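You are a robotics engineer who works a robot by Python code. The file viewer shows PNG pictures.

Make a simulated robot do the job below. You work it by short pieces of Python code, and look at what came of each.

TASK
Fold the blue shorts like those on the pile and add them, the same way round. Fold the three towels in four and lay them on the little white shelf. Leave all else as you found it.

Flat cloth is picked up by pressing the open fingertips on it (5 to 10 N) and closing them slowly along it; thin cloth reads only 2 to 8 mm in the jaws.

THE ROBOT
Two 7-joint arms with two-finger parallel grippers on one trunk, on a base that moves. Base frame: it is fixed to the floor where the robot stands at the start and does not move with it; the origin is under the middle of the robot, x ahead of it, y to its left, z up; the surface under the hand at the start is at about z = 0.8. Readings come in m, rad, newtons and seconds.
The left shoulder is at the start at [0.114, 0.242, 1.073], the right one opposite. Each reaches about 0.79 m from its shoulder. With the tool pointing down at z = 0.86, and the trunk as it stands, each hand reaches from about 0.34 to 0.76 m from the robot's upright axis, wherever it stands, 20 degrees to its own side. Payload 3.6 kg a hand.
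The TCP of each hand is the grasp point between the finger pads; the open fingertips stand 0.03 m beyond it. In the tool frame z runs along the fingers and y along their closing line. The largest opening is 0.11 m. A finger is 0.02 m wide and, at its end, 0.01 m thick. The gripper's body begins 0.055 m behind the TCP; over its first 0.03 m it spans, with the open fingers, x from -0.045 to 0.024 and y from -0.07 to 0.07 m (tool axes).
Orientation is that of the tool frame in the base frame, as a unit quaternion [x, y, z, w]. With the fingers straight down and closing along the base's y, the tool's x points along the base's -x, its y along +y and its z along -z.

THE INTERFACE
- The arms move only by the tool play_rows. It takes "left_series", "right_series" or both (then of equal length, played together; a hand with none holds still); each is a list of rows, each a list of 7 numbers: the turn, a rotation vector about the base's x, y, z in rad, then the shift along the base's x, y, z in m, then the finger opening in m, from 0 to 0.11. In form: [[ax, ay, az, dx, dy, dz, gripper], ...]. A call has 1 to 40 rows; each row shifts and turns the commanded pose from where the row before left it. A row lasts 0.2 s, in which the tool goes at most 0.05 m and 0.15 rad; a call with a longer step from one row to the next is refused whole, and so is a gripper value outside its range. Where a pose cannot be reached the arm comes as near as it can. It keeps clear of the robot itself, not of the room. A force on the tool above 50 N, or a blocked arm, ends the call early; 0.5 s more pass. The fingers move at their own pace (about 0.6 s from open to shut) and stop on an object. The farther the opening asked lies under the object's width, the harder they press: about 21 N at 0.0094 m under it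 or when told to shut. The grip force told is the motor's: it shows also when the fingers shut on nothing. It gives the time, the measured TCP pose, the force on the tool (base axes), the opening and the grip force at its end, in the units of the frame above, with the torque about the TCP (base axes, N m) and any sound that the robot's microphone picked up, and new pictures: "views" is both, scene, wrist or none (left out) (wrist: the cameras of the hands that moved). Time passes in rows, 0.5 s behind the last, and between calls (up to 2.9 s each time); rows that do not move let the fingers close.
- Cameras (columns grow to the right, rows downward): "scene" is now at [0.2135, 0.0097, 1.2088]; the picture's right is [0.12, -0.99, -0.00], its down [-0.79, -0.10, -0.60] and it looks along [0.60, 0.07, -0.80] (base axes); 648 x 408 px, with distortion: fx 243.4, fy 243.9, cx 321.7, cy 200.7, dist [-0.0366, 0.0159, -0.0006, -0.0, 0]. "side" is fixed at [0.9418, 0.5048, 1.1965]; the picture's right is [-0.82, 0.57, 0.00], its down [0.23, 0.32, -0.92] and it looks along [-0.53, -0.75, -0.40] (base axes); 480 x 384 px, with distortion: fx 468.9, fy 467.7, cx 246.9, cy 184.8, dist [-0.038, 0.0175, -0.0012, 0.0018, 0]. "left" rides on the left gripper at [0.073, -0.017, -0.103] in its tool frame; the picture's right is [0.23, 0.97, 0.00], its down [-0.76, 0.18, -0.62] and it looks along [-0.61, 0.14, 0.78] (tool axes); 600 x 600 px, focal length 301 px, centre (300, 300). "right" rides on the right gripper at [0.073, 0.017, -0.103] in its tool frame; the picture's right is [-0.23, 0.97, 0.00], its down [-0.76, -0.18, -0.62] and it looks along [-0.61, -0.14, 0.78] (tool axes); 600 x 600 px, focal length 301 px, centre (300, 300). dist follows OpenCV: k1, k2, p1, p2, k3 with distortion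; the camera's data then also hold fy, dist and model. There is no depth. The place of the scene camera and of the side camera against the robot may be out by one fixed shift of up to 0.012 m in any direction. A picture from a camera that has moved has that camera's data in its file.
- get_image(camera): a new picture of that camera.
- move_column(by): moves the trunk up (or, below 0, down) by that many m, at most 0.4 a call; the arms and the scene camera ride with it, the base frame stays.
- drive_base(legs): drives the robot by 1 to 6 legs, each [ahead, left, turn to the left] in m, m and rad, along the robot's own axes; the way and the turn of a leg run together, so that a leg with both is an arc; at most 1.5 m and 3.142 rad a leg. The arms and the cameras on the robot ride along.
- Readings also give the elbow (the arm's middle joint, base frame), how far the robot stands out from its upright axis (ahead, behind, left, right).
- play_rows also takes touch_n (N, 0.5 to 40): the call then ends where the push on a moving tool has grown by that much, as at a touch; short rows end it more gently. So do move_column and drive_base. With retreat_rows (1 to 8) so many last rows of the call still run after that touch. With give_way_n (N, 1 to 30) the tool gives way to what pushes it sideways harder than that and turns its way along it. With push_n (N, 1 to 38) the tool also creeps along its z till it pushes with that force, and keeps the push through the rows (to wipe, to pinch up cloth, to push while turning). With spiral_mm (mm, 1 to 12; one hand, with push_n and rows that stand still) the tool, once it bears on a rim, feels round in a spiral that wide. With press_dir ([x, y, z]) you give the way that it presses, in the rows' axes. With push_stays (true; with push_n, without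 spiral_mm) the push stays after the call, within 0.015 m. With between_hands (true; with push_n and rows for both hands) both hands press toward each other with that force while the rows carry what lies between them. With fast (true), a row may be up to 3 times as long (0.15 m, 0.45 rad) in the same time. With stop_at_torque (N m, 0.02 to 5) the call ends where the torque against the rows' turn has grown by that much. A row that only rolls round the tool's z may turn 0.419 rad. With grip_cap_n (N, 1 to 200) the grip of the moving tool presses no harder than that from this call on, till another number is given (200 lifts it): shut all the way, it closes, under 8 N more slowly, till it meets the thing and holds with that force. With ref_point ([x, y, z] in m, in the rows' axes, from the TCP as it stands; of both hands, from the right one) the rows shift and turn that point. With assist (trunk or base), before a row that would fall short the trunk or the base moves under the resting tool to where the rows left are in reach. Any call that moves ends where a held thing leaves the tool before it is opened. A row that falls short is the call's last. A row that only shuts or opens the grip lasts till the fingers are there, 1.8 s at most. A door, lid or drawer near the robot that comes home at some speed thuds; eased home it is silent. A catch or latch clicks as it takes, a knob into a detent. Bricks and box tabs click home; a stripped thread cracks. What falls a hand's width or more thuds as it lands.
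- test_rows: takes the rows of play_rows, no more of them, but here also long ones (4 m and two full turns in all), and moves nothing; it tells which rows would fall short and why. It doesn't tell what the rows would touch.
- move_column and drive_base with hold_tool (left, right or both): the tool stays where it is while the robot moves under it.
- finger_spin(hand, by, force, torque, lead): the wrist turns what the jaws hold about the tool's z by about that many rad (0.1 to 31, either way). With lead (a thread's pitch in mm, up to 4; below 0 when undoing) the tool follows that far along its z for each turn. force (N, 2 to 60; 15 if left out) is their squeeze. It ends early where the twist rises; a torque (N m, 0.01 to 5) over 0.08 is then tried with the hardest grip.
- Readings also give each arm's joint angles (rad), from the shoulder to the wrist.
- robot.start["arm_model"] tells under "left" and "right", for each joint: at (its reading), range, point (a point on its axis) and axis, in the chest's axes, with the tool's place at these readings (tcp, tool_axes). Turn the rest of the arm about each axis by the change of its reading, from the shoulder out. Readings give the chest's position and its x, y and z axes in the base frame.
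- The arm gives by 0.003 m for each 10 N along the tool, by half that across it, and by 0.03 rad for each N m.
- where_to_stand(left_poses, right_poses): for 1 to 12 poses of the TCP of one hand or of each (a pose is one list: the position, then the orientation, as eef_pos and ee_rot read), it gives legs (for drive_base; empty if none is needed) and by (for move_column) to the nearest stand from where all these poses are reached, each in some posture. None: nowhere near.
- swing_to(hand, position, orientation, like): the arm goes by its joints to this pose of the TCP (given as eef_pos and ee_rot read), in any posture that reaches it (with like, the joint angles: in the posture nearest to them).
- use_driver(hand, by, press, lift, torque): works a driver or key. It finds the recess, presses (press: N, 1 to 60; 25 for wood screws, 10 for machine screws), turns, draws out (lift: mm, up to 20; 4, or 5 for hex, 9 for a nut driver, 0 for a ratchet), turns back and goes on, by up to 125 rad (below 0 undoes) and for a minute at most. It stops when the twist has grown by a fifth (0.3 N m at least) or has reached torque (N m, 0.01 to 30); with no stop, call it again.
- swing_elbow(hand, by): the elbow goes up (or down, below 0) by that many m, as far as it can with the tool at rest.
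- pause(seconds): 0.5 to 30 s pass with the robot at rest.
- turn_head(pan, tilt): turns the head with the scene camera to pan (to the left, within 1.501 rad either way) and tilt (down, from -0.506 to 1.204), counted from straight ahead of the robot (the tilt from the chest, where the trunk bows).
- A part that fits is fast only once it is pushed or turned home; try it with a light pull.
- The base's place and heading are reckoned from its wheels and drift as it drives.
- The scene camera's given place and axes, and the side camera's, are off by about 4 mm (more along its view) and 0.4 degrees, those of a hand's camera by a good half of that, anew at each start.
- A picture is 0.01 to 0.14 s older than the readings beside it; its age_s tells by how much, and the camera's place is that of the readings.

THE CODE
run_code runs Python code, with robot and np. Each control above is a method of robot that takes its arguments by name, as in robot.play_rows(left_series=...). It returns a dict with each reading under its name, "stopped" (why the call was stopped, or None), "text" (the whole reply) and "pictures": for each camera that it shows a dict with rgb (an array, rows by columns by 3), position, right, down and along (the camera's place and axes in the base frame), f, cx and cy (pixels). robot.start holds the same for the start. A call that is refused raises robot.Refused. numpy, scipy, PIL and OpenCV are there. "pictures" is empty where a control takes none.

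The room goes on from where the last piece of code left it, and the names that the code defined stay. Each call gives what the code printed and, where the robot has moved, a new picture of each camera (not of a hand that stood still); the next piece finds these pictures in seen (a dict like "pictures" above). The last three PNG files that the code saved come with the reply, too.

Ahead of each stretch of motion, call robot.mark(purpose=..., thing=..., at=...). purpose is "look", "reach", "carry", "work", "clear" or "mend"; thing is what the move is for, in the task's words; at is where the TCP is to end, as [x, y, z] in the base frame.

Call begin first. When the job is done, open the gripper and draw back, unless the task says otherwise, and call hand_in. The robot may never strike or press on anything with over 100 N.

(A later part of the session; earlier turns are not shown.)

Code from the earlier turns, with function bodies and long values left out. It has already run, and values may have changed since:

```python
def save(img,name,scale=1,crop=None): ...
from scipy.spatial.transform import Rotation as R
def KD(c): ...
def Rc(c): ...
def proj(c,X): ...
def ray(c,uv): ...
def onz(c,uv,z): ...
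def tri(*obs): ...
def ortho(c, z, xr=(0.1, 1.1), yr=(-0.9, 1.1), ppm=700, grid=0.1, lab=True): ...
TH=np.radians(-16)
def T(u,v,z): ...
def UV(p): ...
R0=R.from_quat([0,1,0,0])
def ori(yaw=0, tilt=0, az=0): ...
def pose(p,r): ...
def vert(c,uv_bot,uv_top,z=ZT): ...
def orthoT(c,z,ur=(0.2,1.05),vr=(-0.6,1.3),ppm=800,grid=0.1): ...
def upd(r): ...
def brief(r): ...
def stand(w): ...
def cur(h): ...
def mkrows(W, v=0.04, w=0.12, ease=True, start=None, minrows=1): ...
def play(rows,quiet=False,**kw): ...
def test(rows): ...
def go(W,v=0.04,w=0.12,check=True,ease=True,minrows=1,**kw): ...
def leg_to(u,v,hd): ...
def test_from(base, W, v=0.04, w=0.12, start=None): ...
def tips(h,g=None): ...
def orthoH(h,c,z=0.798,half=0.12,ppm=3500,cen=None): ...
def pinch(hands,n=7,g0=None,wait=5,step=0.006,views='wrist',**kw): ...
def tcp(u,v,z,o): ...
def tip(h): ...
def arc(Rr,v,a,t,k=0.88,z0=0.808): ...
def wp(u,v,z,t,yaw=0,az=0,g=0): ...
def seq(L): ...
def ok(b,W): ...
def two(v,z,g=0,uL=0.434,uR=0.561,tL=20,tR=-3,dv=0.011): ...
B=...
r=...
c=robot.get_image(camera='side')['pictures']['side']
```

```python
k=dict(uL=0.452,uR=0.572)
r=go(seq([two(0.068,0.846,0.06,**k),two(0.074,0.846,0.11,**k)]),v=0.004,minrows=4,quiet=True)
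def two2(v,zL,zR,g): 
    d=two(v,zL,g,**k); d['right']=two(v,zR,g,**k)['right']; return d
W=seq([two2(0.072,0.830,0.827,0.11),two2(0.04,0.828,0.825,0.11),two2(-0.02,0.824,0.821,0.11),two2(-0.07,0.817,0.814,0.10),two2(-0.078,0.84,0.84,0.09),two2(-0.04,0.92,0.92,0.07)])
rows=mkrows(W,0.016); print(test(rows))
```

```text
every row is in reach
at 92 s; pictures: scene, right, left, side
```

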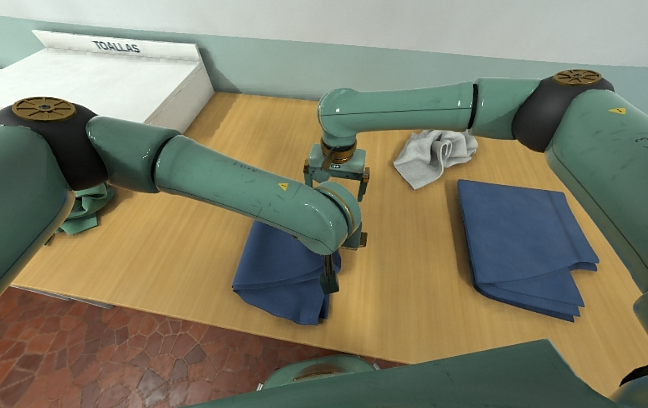

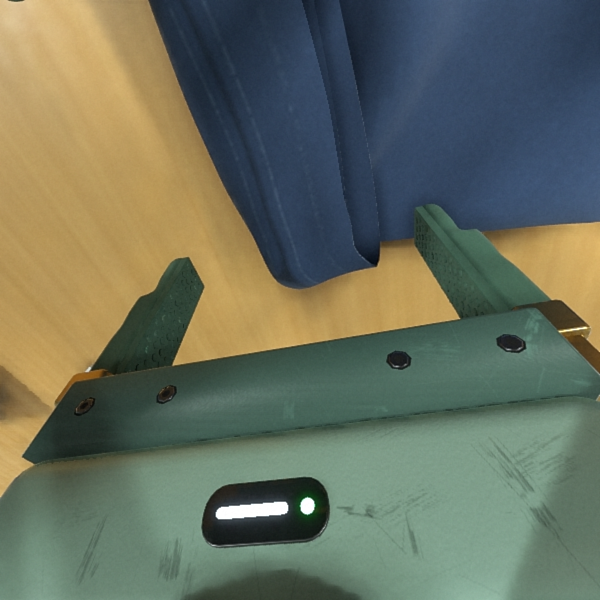

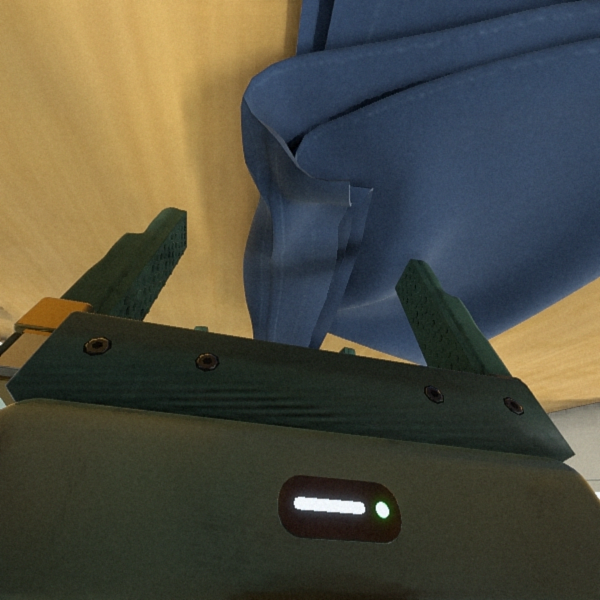

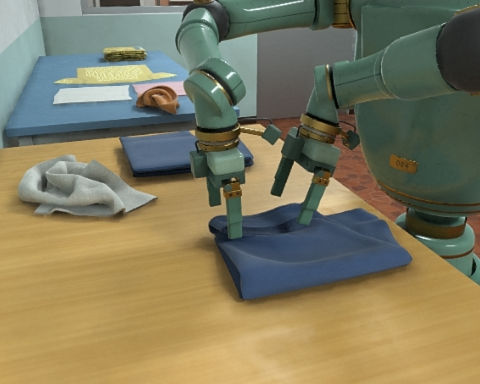

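```python
k=dict(uL=0.452,uR=0.566)
k=dict(uL=0.446,uR=0.567)
W=seq([two2(0.072,0.832,0.831,0.11),two2(0.04,0.830,0.828,0.11),two2(-0.02,0.825,0.823,0.11),two2(-0.07,0.818,0.815,0.10),two2(-0.078,0.84,0.84,0.09),two2(-0.03,0.92,0.92,0.07)])
r=go(W,v=0.016,views='both')
c=robot.get_image(camera='side')['pictures']['side']
save(c['rgb'],'a.png',4,(130,100,480,384))
save(orthoT(r['pictures']['scene'],0.815,(0.2,0.8),(-0.2,0.5),1500,0.05),'b.png')
save(orthoT(c,0.815,(0.2,0.8),(-0.2,0.5),1500,0.05),'c.png')
```

```text
t=96.0 stop=None
 left uvz=[ 0.436  -0.0353  0.9469] F=[0.1 0.4 0. ] w=0.0708 gf=0.0
 right uvz=[ 0.5678 -0.0242  0.9479] F=[0.4 0.3 0.3] w=0.0694 gf=0.1
 base uv=[0.0642 0.003 ] head=19.2 chest=[0.121, -0.0098, 1.1766]
 left joints allow a turn about the tool's z of: [5.411, -0.698]
 right joints allow a turn about the tool's z of: [1.396, -5.585]
at 96 s; pictures: scene, right, left, side, a.png, b.png, c.png
```

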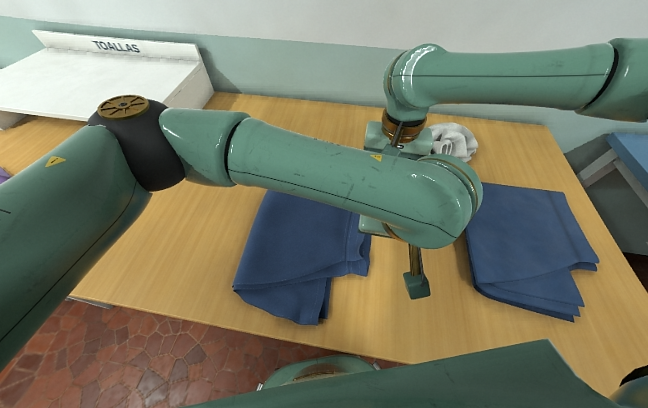

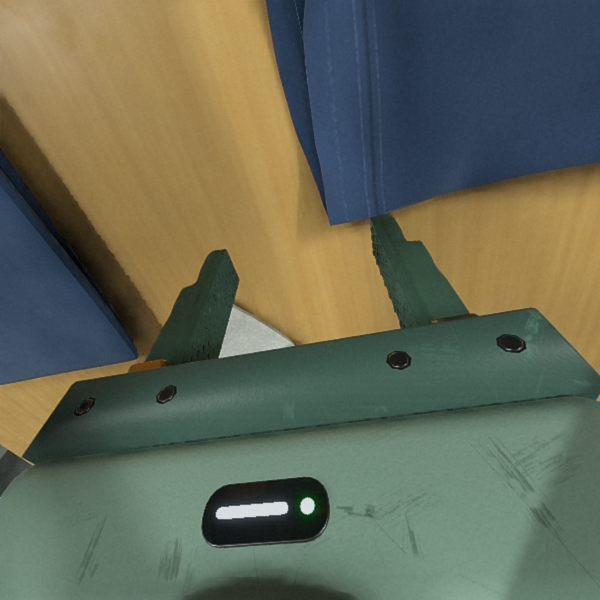

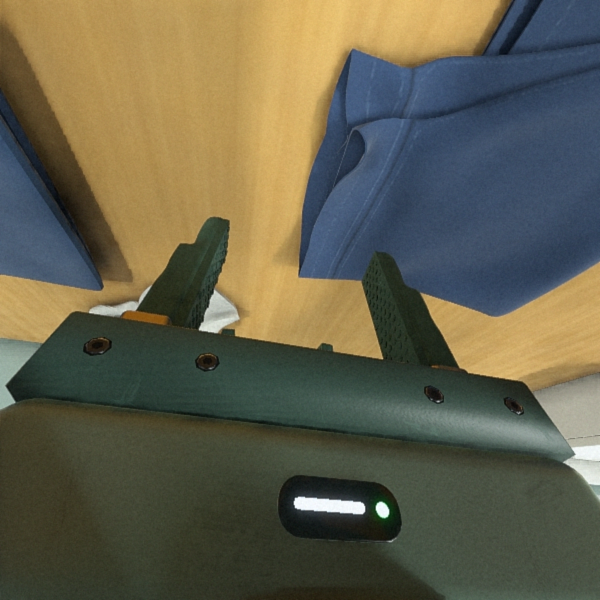

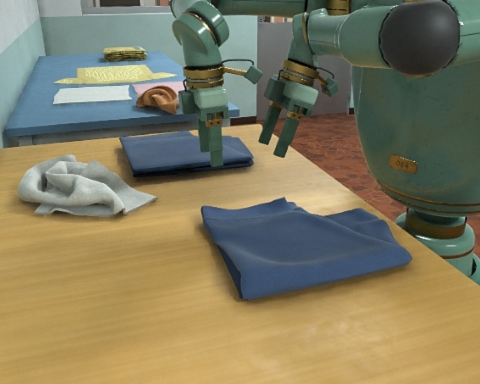

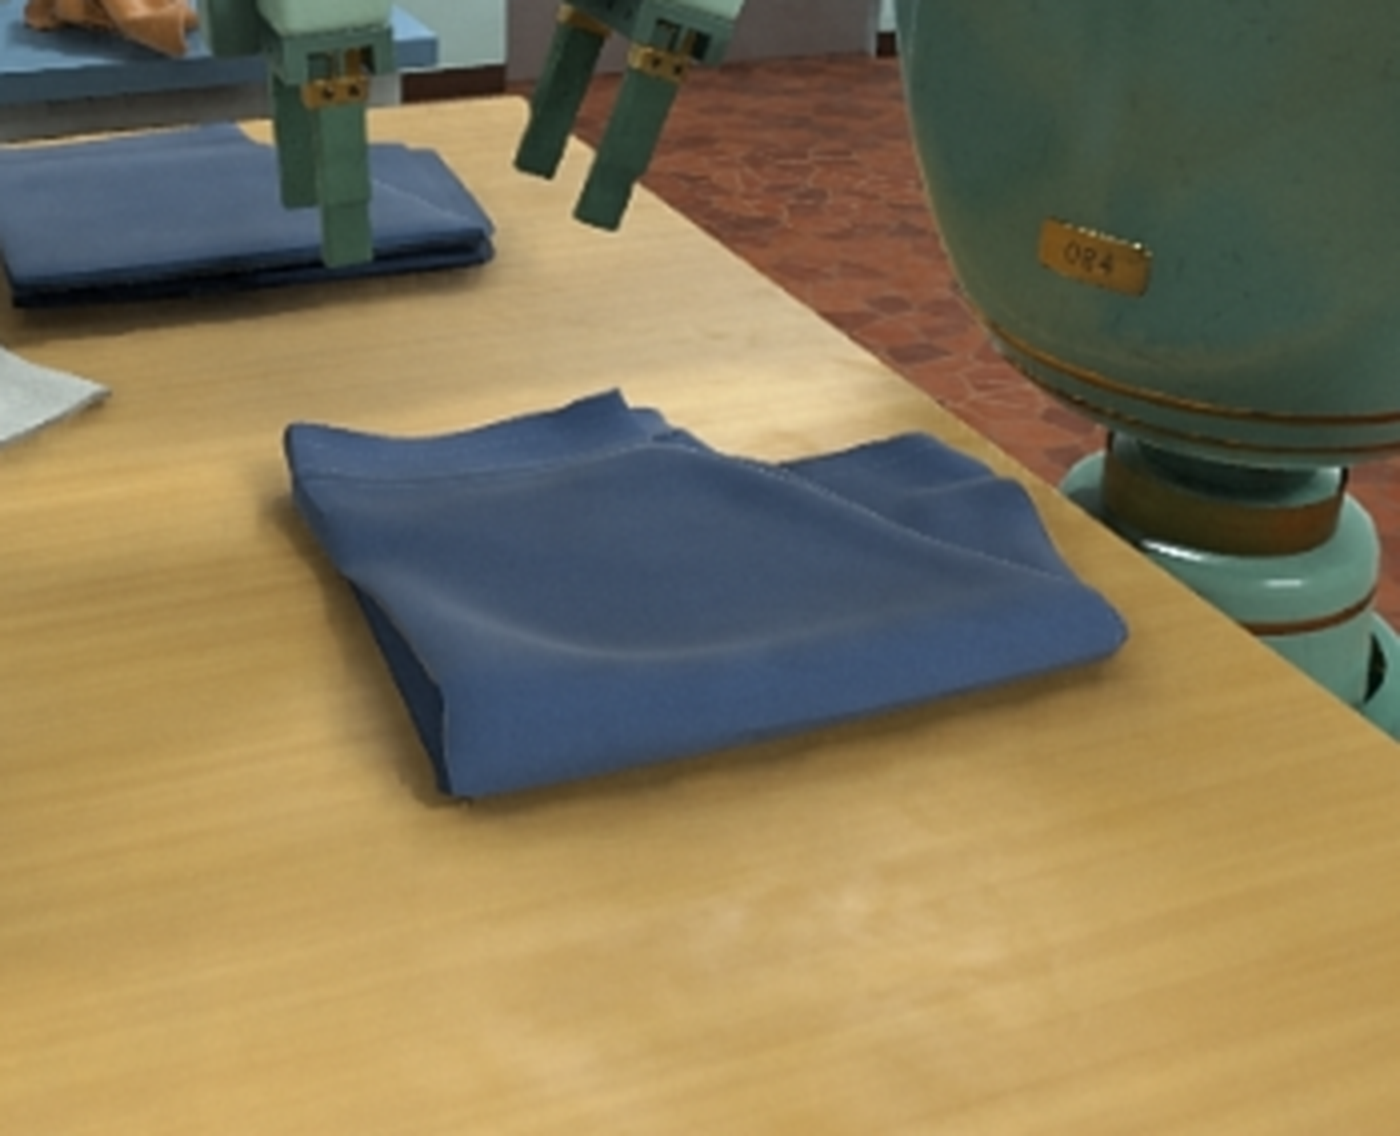

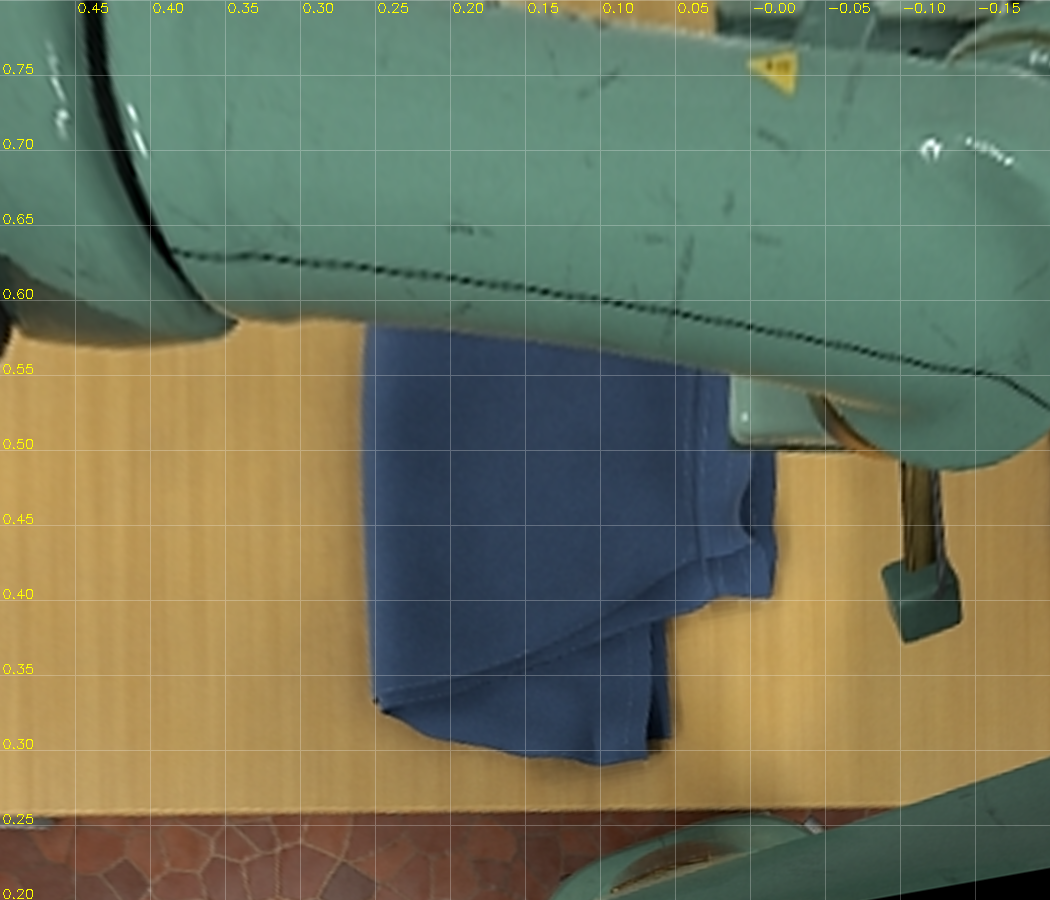

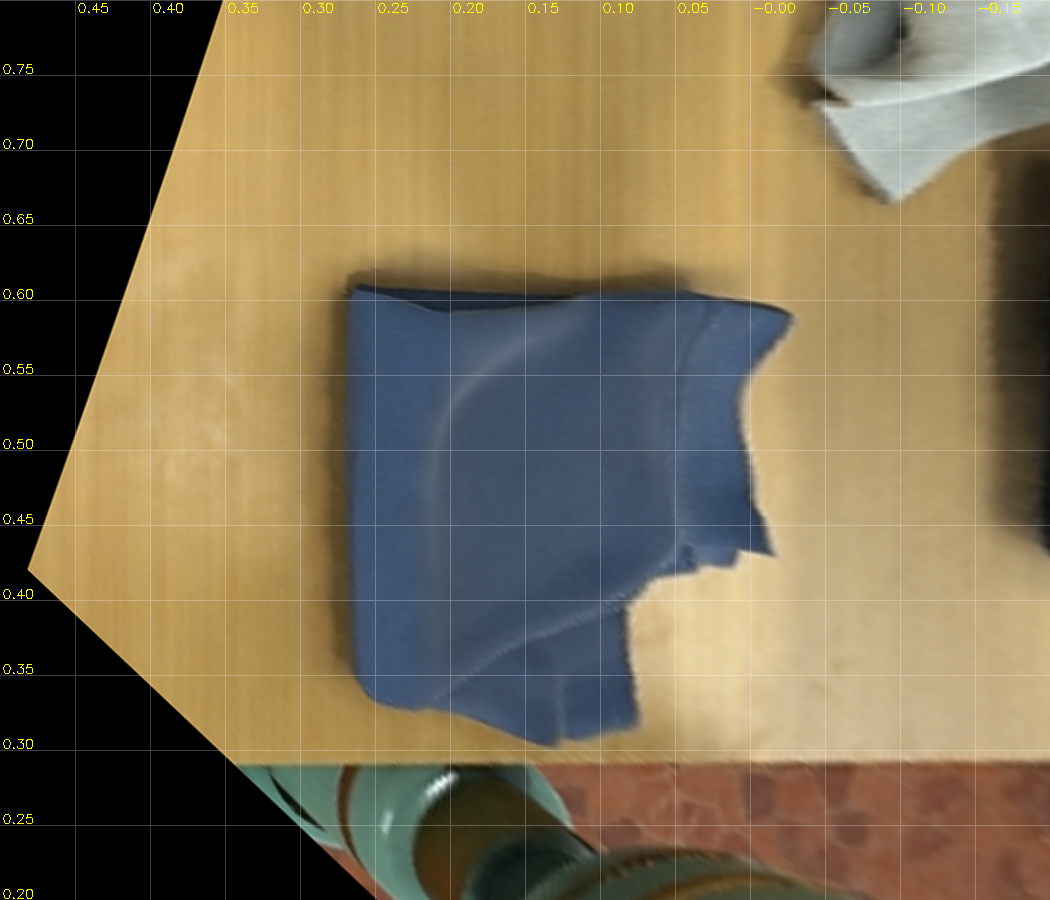

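```python
def ori2(tu=0,tv=0,yaw=0):
    U=T(1,0,0);V=T(0,1,0)
    return R.from_rotvec(U*np.radians(tv))*R.from_rotvec(-V*np.radians(tu))*R.from_euler('z',TH+np.radians(yaw))*R0
print(UV(ori2(20,0).apply([0,0,1])),UV(ori2(0,20).apply([0,0,1])))
def w2(u,v,z,tu=0,tv=0,g=0,yaw=0): oo=ori2(tu,tv,yaw); return (tcp(u,v,z,oo),oo,g)
def pk(v,z,tv,g=0,du=0,tL=6,tR=8): return {'left':w2(0.372+du,v,z,tL,tv,g),'right':w2(0.565+du,v,z,tR,tv,g)}
save(orthoT(seen['scene'],0.82,(0.3,0.8),(-0.65,-0.1),2000,0.05),'a.png')
print(test(mkrows(seq([pk(0.2,0.9,-10,0.07),pk(0.228,0.81,-10,0.07),pk(0.15,0.95,-10),pk(0.05,1.11,-10)])))[:300])
C=seq([pk(-0.47,1.11,-10,du=0.1,tL=15,tR=17),pk(-0.38,0.98,-18,du=0.1,tL=15,tR=17),pk(-0.265,0.85,-25,du=0.1,tL=15,tR=17)])
for hd in (0,10,20,30):
  for u0 in (0.03,0.08):
    print(hd,u0,[v for v in (-0.56,-0.52,-0.48,-0.44,-0.40,-0.36,-0.32,-0.28) if ok((u0,v,hd),C)])
```

```text
[ 0.342  -0.     -0.9397] [ 0.      0.342  -0.9397]
every row is in reach
0 0.03 []
0 0.08 [-0.28]
10 0.03 [-0.32]
10 0.08 [-0.36, -0.32]
20 0.03 []
20 0.08 [-0.4, -0.36]
30 0.03 [-0.44]
30 0.08 [-0.48, -0.44]
at 96 s; pictures: scene, side, a.png
```

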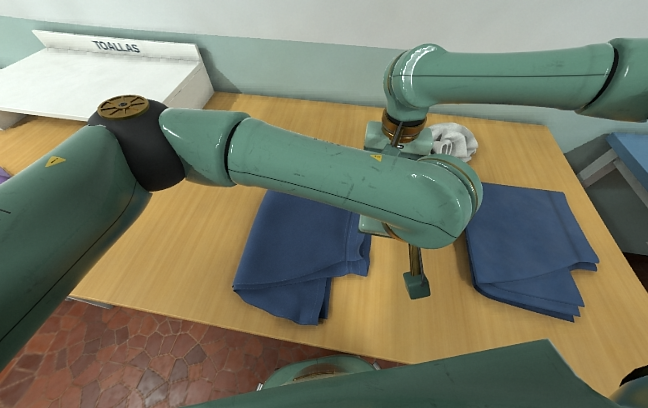

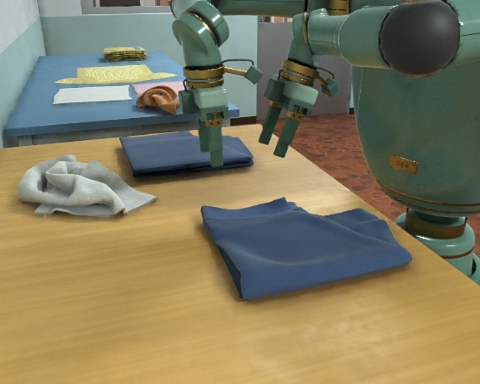

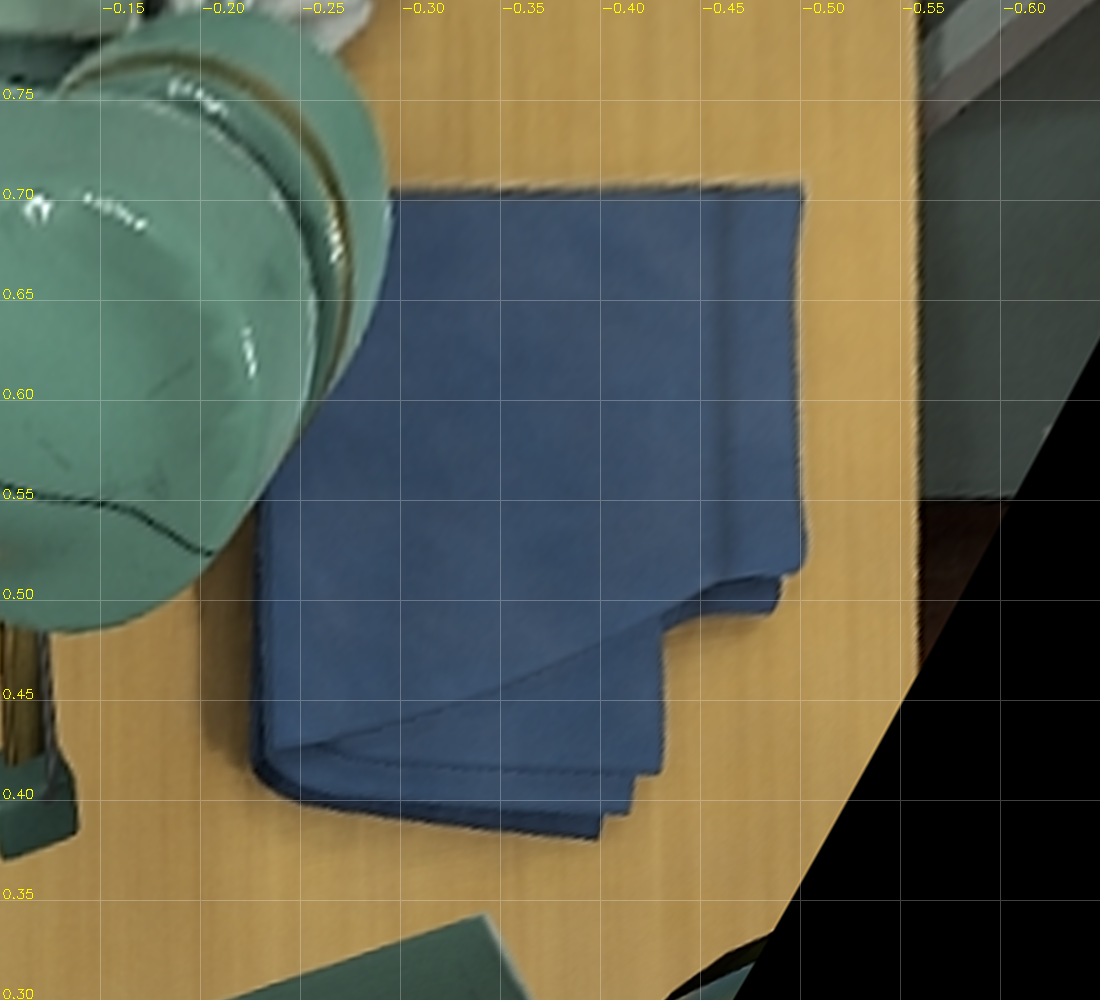

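```python
w=robot.where_to_stand(left_poses=[pose(p,o_) for p,o_,g in C['left']],right_poses=[pose(p,o_) for p,o_,g in C['right']]); print(stand(w))
robot.mark(purpose="reach",thing="folded blue shorts",at=list(pk(0.228,0.815,-10)['right'][0]))
r=go(seq([pk(0.19,0.905,-8,0.07),pk(0.228,0.852,-10,0.07)]),v=0.035,views='both')
save(np.hstack([orthoH('left',r['pictures']['left'],0.815)[:830,:830],orthoH('right',r['pictures']['right'],0.815)[:830,:830]]),'a.png')
save(orthoT(r['pictures']['scene'],0.82,(0.3,0.8),(-0.65,-0.1),2000,0.05),'b.png')
```

```text
[ 0.045 -0.4   19.151 -0.1  ]
t=98.5 stop=None
 left uvz=[0.369  0.2332 0.8788] F=[ 0.1  0.3 -0.2] w=0.0708 gf=0.0
 right uvz=[0.5609 0.2324 0.8795] F=[0.3 0.5 0.1] w=0.0694 gf=0.0
 base uv=[0.0642 0.003 ] head=19.2 chest=[0.1211, -0.0094, 1.1765]
 left joints allow a turn about the tool's z of: [4.712, -1.222]
 right joints allow a turn about the tool's z of: [1.222, -5.061]
at 99 s; pictures: scene, right, left, side, a.png, b.png
```

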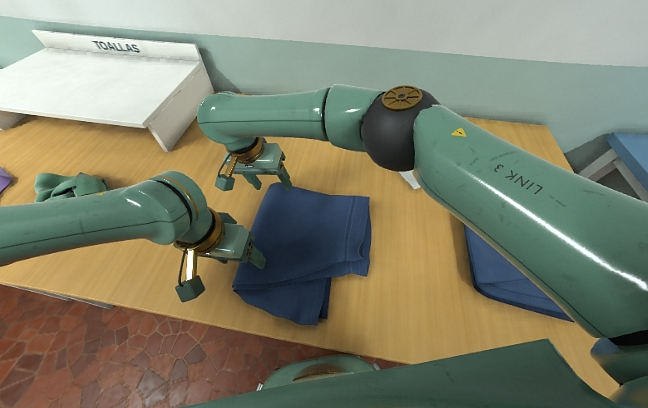

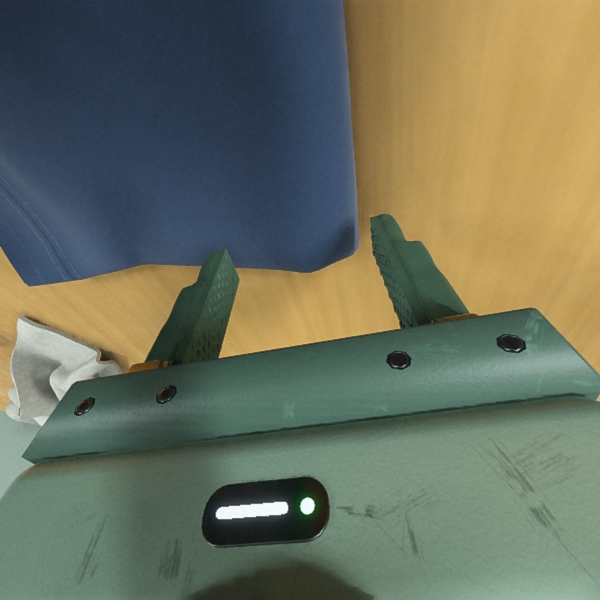

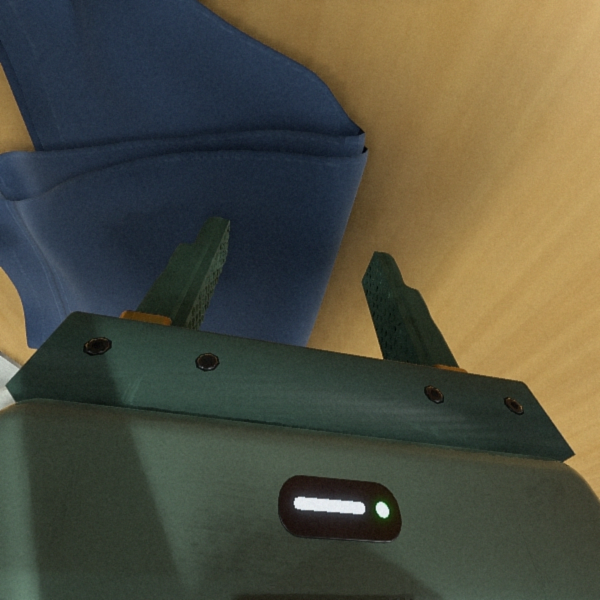

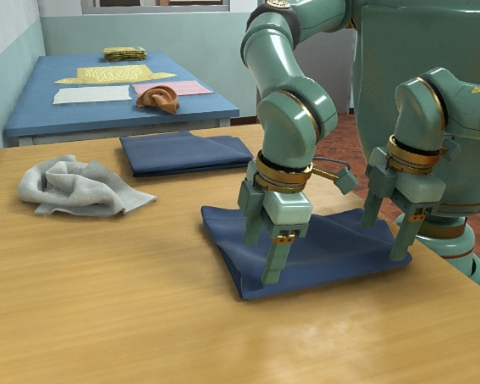

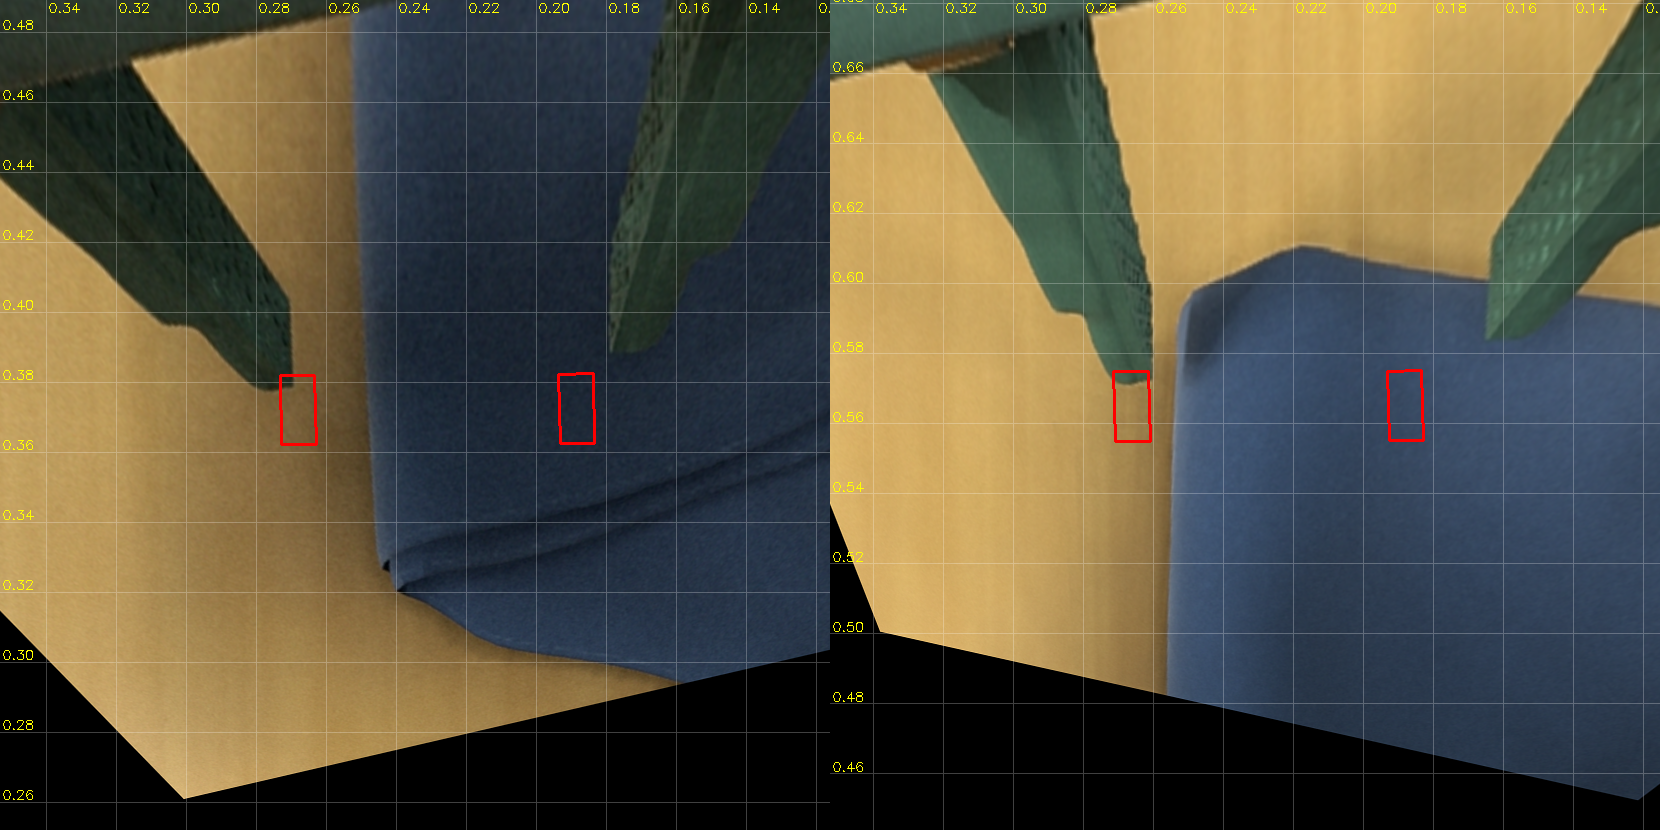

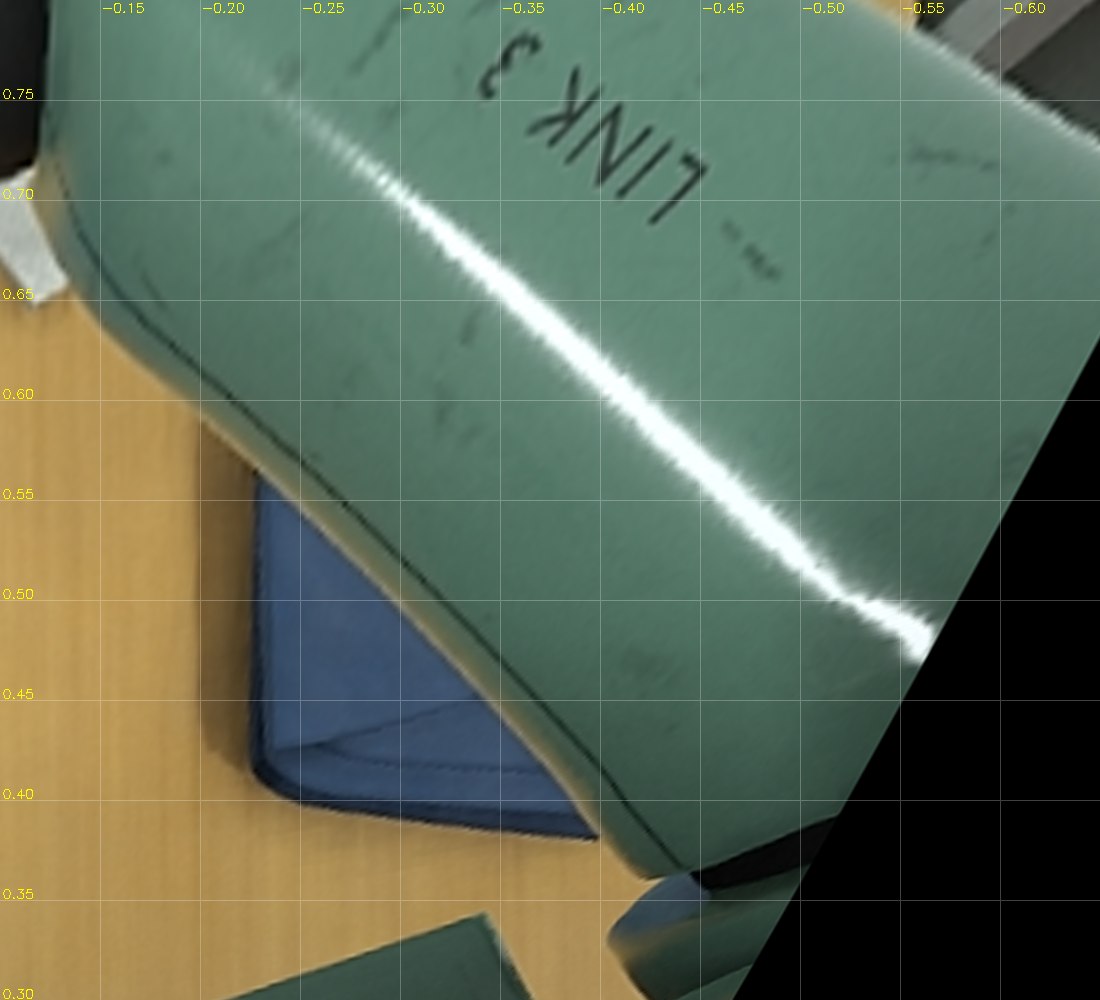

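```python
r=go({'left':[w2(0.370,0.222,0.819,6,-10,0.07)],'right':[w2(0.558,0.228,0.819,8,-10,0.07)]},v=0.014,quiet=True)
r=pinch(['left','right'],n=6,wait=3,step=0.007,views='both')
save(np.hstack([r['pictures']['left']['rgb'][100:400,150:450],r['pictures']['right']['rgb'][100:400,150:450]]),'a.png',2.7)
c=robot.get_image(camera='side')['pictures']['side']
save(c['rgb'],'b.png',4,(130,100,480,384))
print(tip('left'),tip('right'))
```

```text
t=109.0 stop=None
 left uvz=[0.3664 0.2273 0.8396] F=[1.8 2.5 8.8] w=0.0119 gf=20.1
 right uvz=[0.5534 0.2339 0.8393] F=[-1.   1.1  6.2] w=0.0101 gf=20.4
 base uv=[0.0641 0.0031] head=19.2 chest=[0.1201, -0.0091, 1.1766]
 left_mean force: [1.01, 0.43, 5.35]
 right_mean force: [-0.38, -0.44, 5.3]
 left joints allow a turn about the tool's z of: [4.538, -1.396]
 right joints allow a turn about the tool's z of: [1.047, -4.887]
[0.3696 0.2223 0.8122] [0.5574 0.2293 0.812 ]
at 110 s; pictures: scene, right, left, side, a.png, b.png
```

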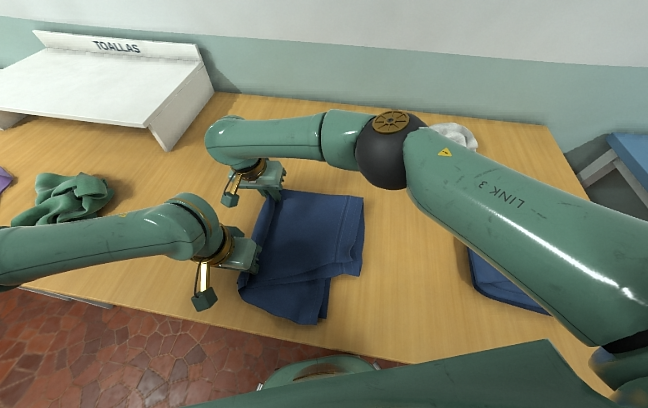

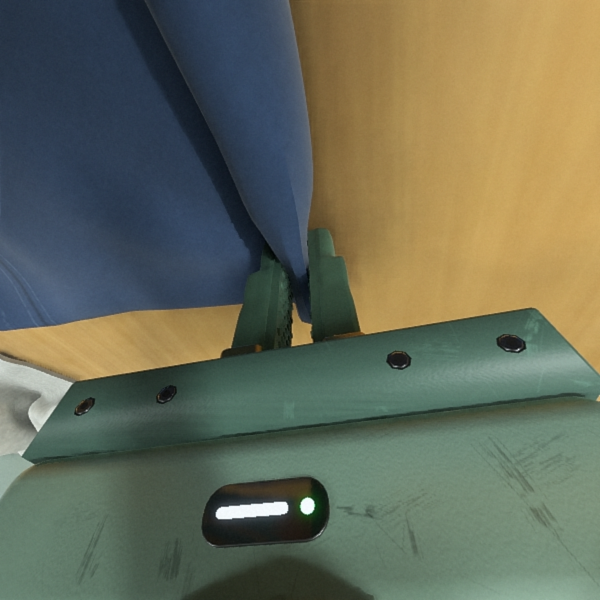

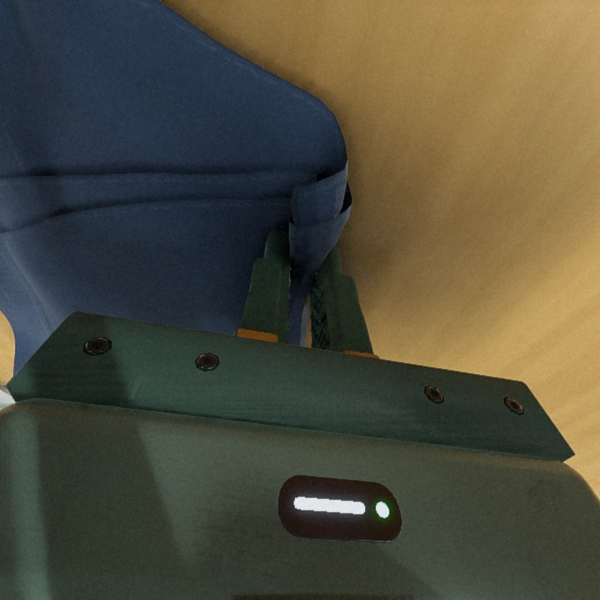

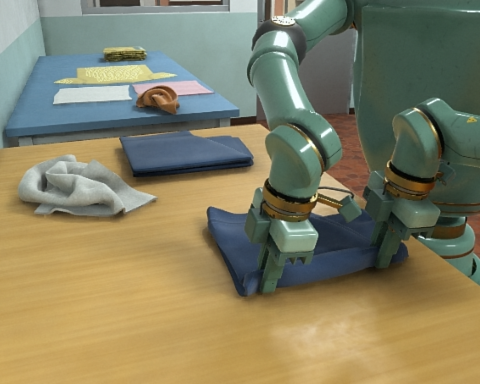

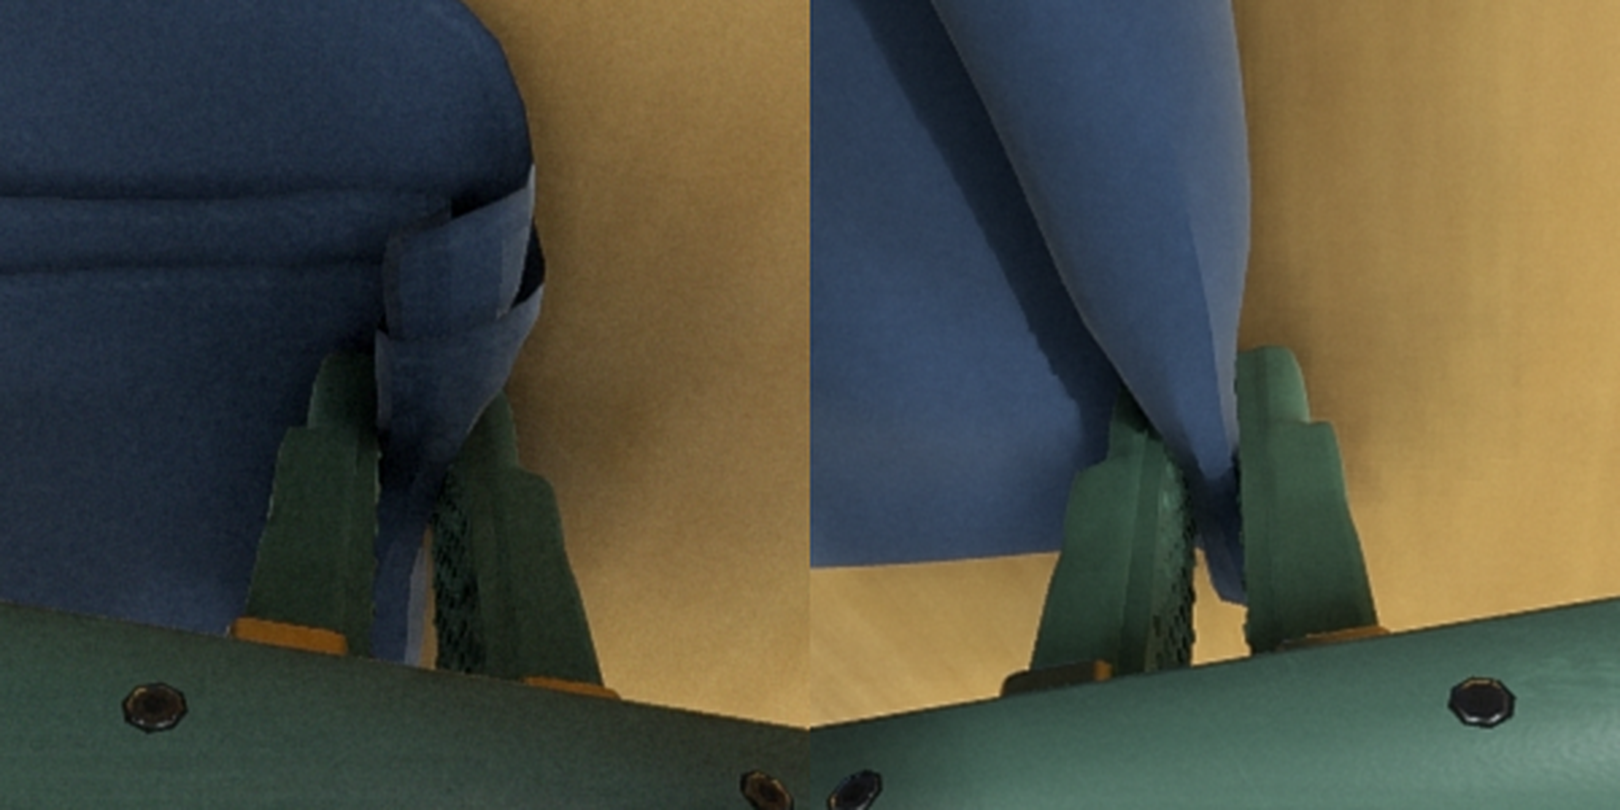

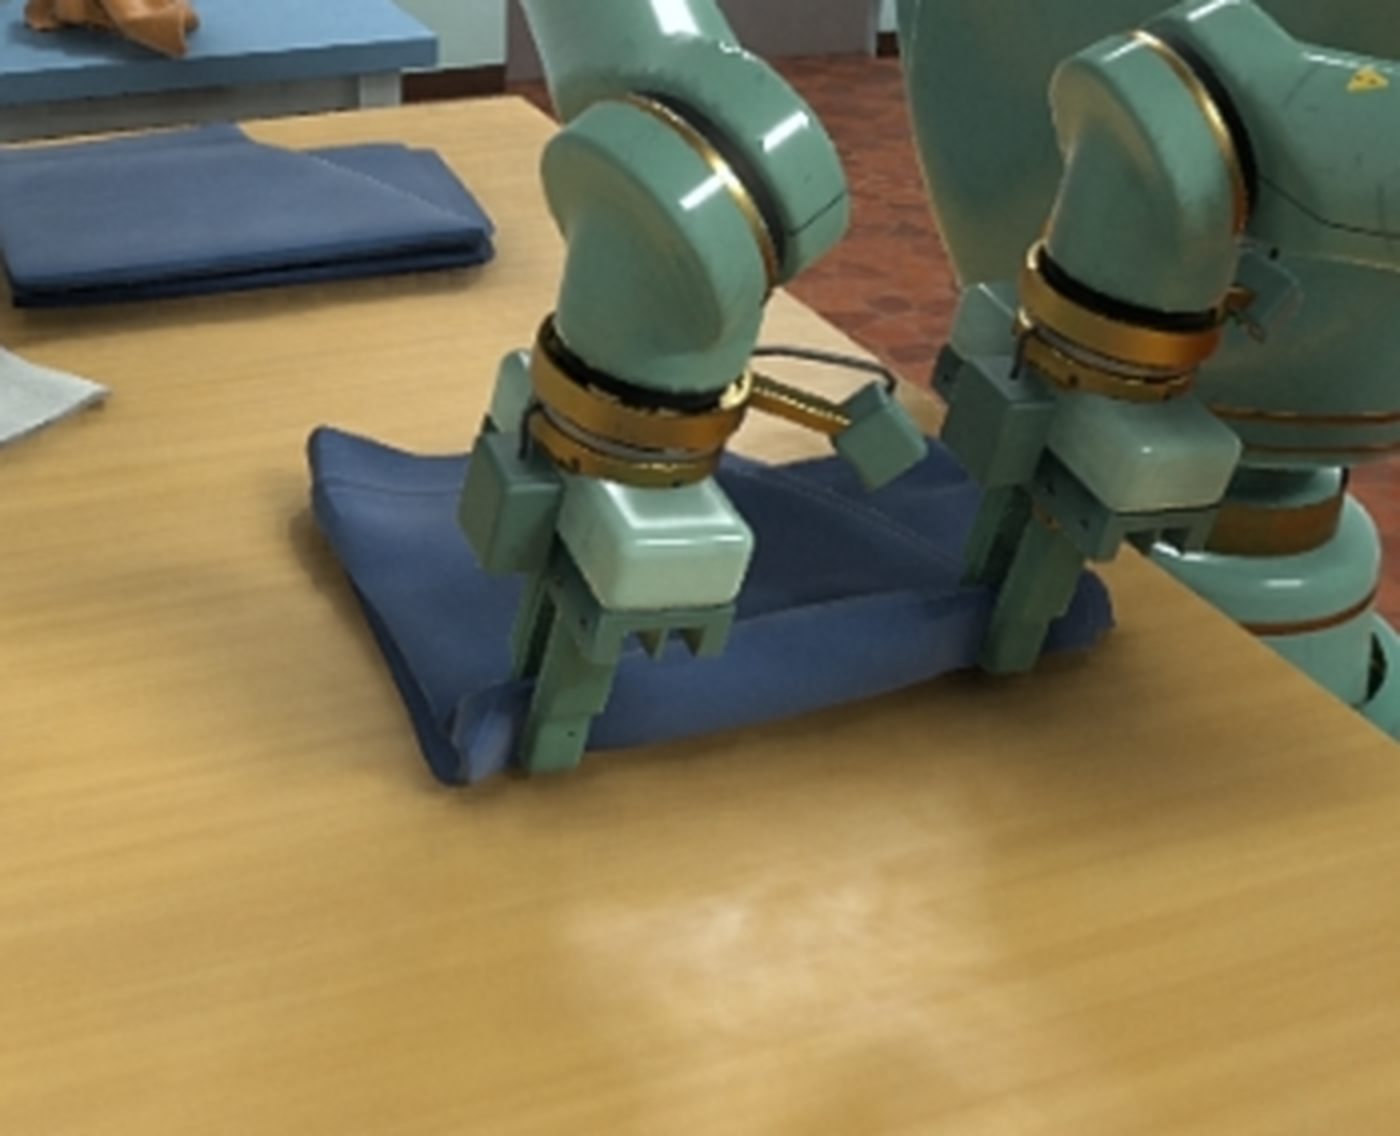

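```python
def pk(v,z,tv,g=0,du=0,tL=6,tR=8,dv=0.007): return {'left':w2(0.370+du,v-dv/2,z,tL,tv,g),'right':w2(0.557+du,v+dv/2,z,tR,tv,g)}
robot.mark(purpose="carry",thing="folded blue shorts",at=list(pk(-0.26,0.845,-20,du=0.1)['right'][0]))
r=go(seq([pk(0.215,0.85,-10),pk(0.16,0.95,-8),pk(0.11,1.04,-5,du=0.01,tL=8,tR=10),pk(0.05,1.095,-5,du=0.06,tL=13,tR=15,dv=0.003)]),v=0.025,views='both')
c=robot.get_image(camera='side')['pictures']['side']
save(c['rgb'],'b.png',3)
```

```text
t=113.2 stop=None
 left uvz=[0.4243 0.0502 1.1193] F=[ 0.6 -0.2 -1.5] w=0.0106 gf=17.9
 right uvz=[0.6105 0.0532 1.1193] F=[ 0.2  0.8 -1. ] w=0.0090 gf=18.1
 base uv=[0.0642 0.003 ] head=19.2 chest=[0.1215, -0.0097, 1.1759]
 left joints allow a turn about the tool's z of: [5.76, -1.745]
 right joints allow a turn about the tool's z of: [1.396, -5.585]
at 114 s; pictures: scene, right, left, side, b.png
```

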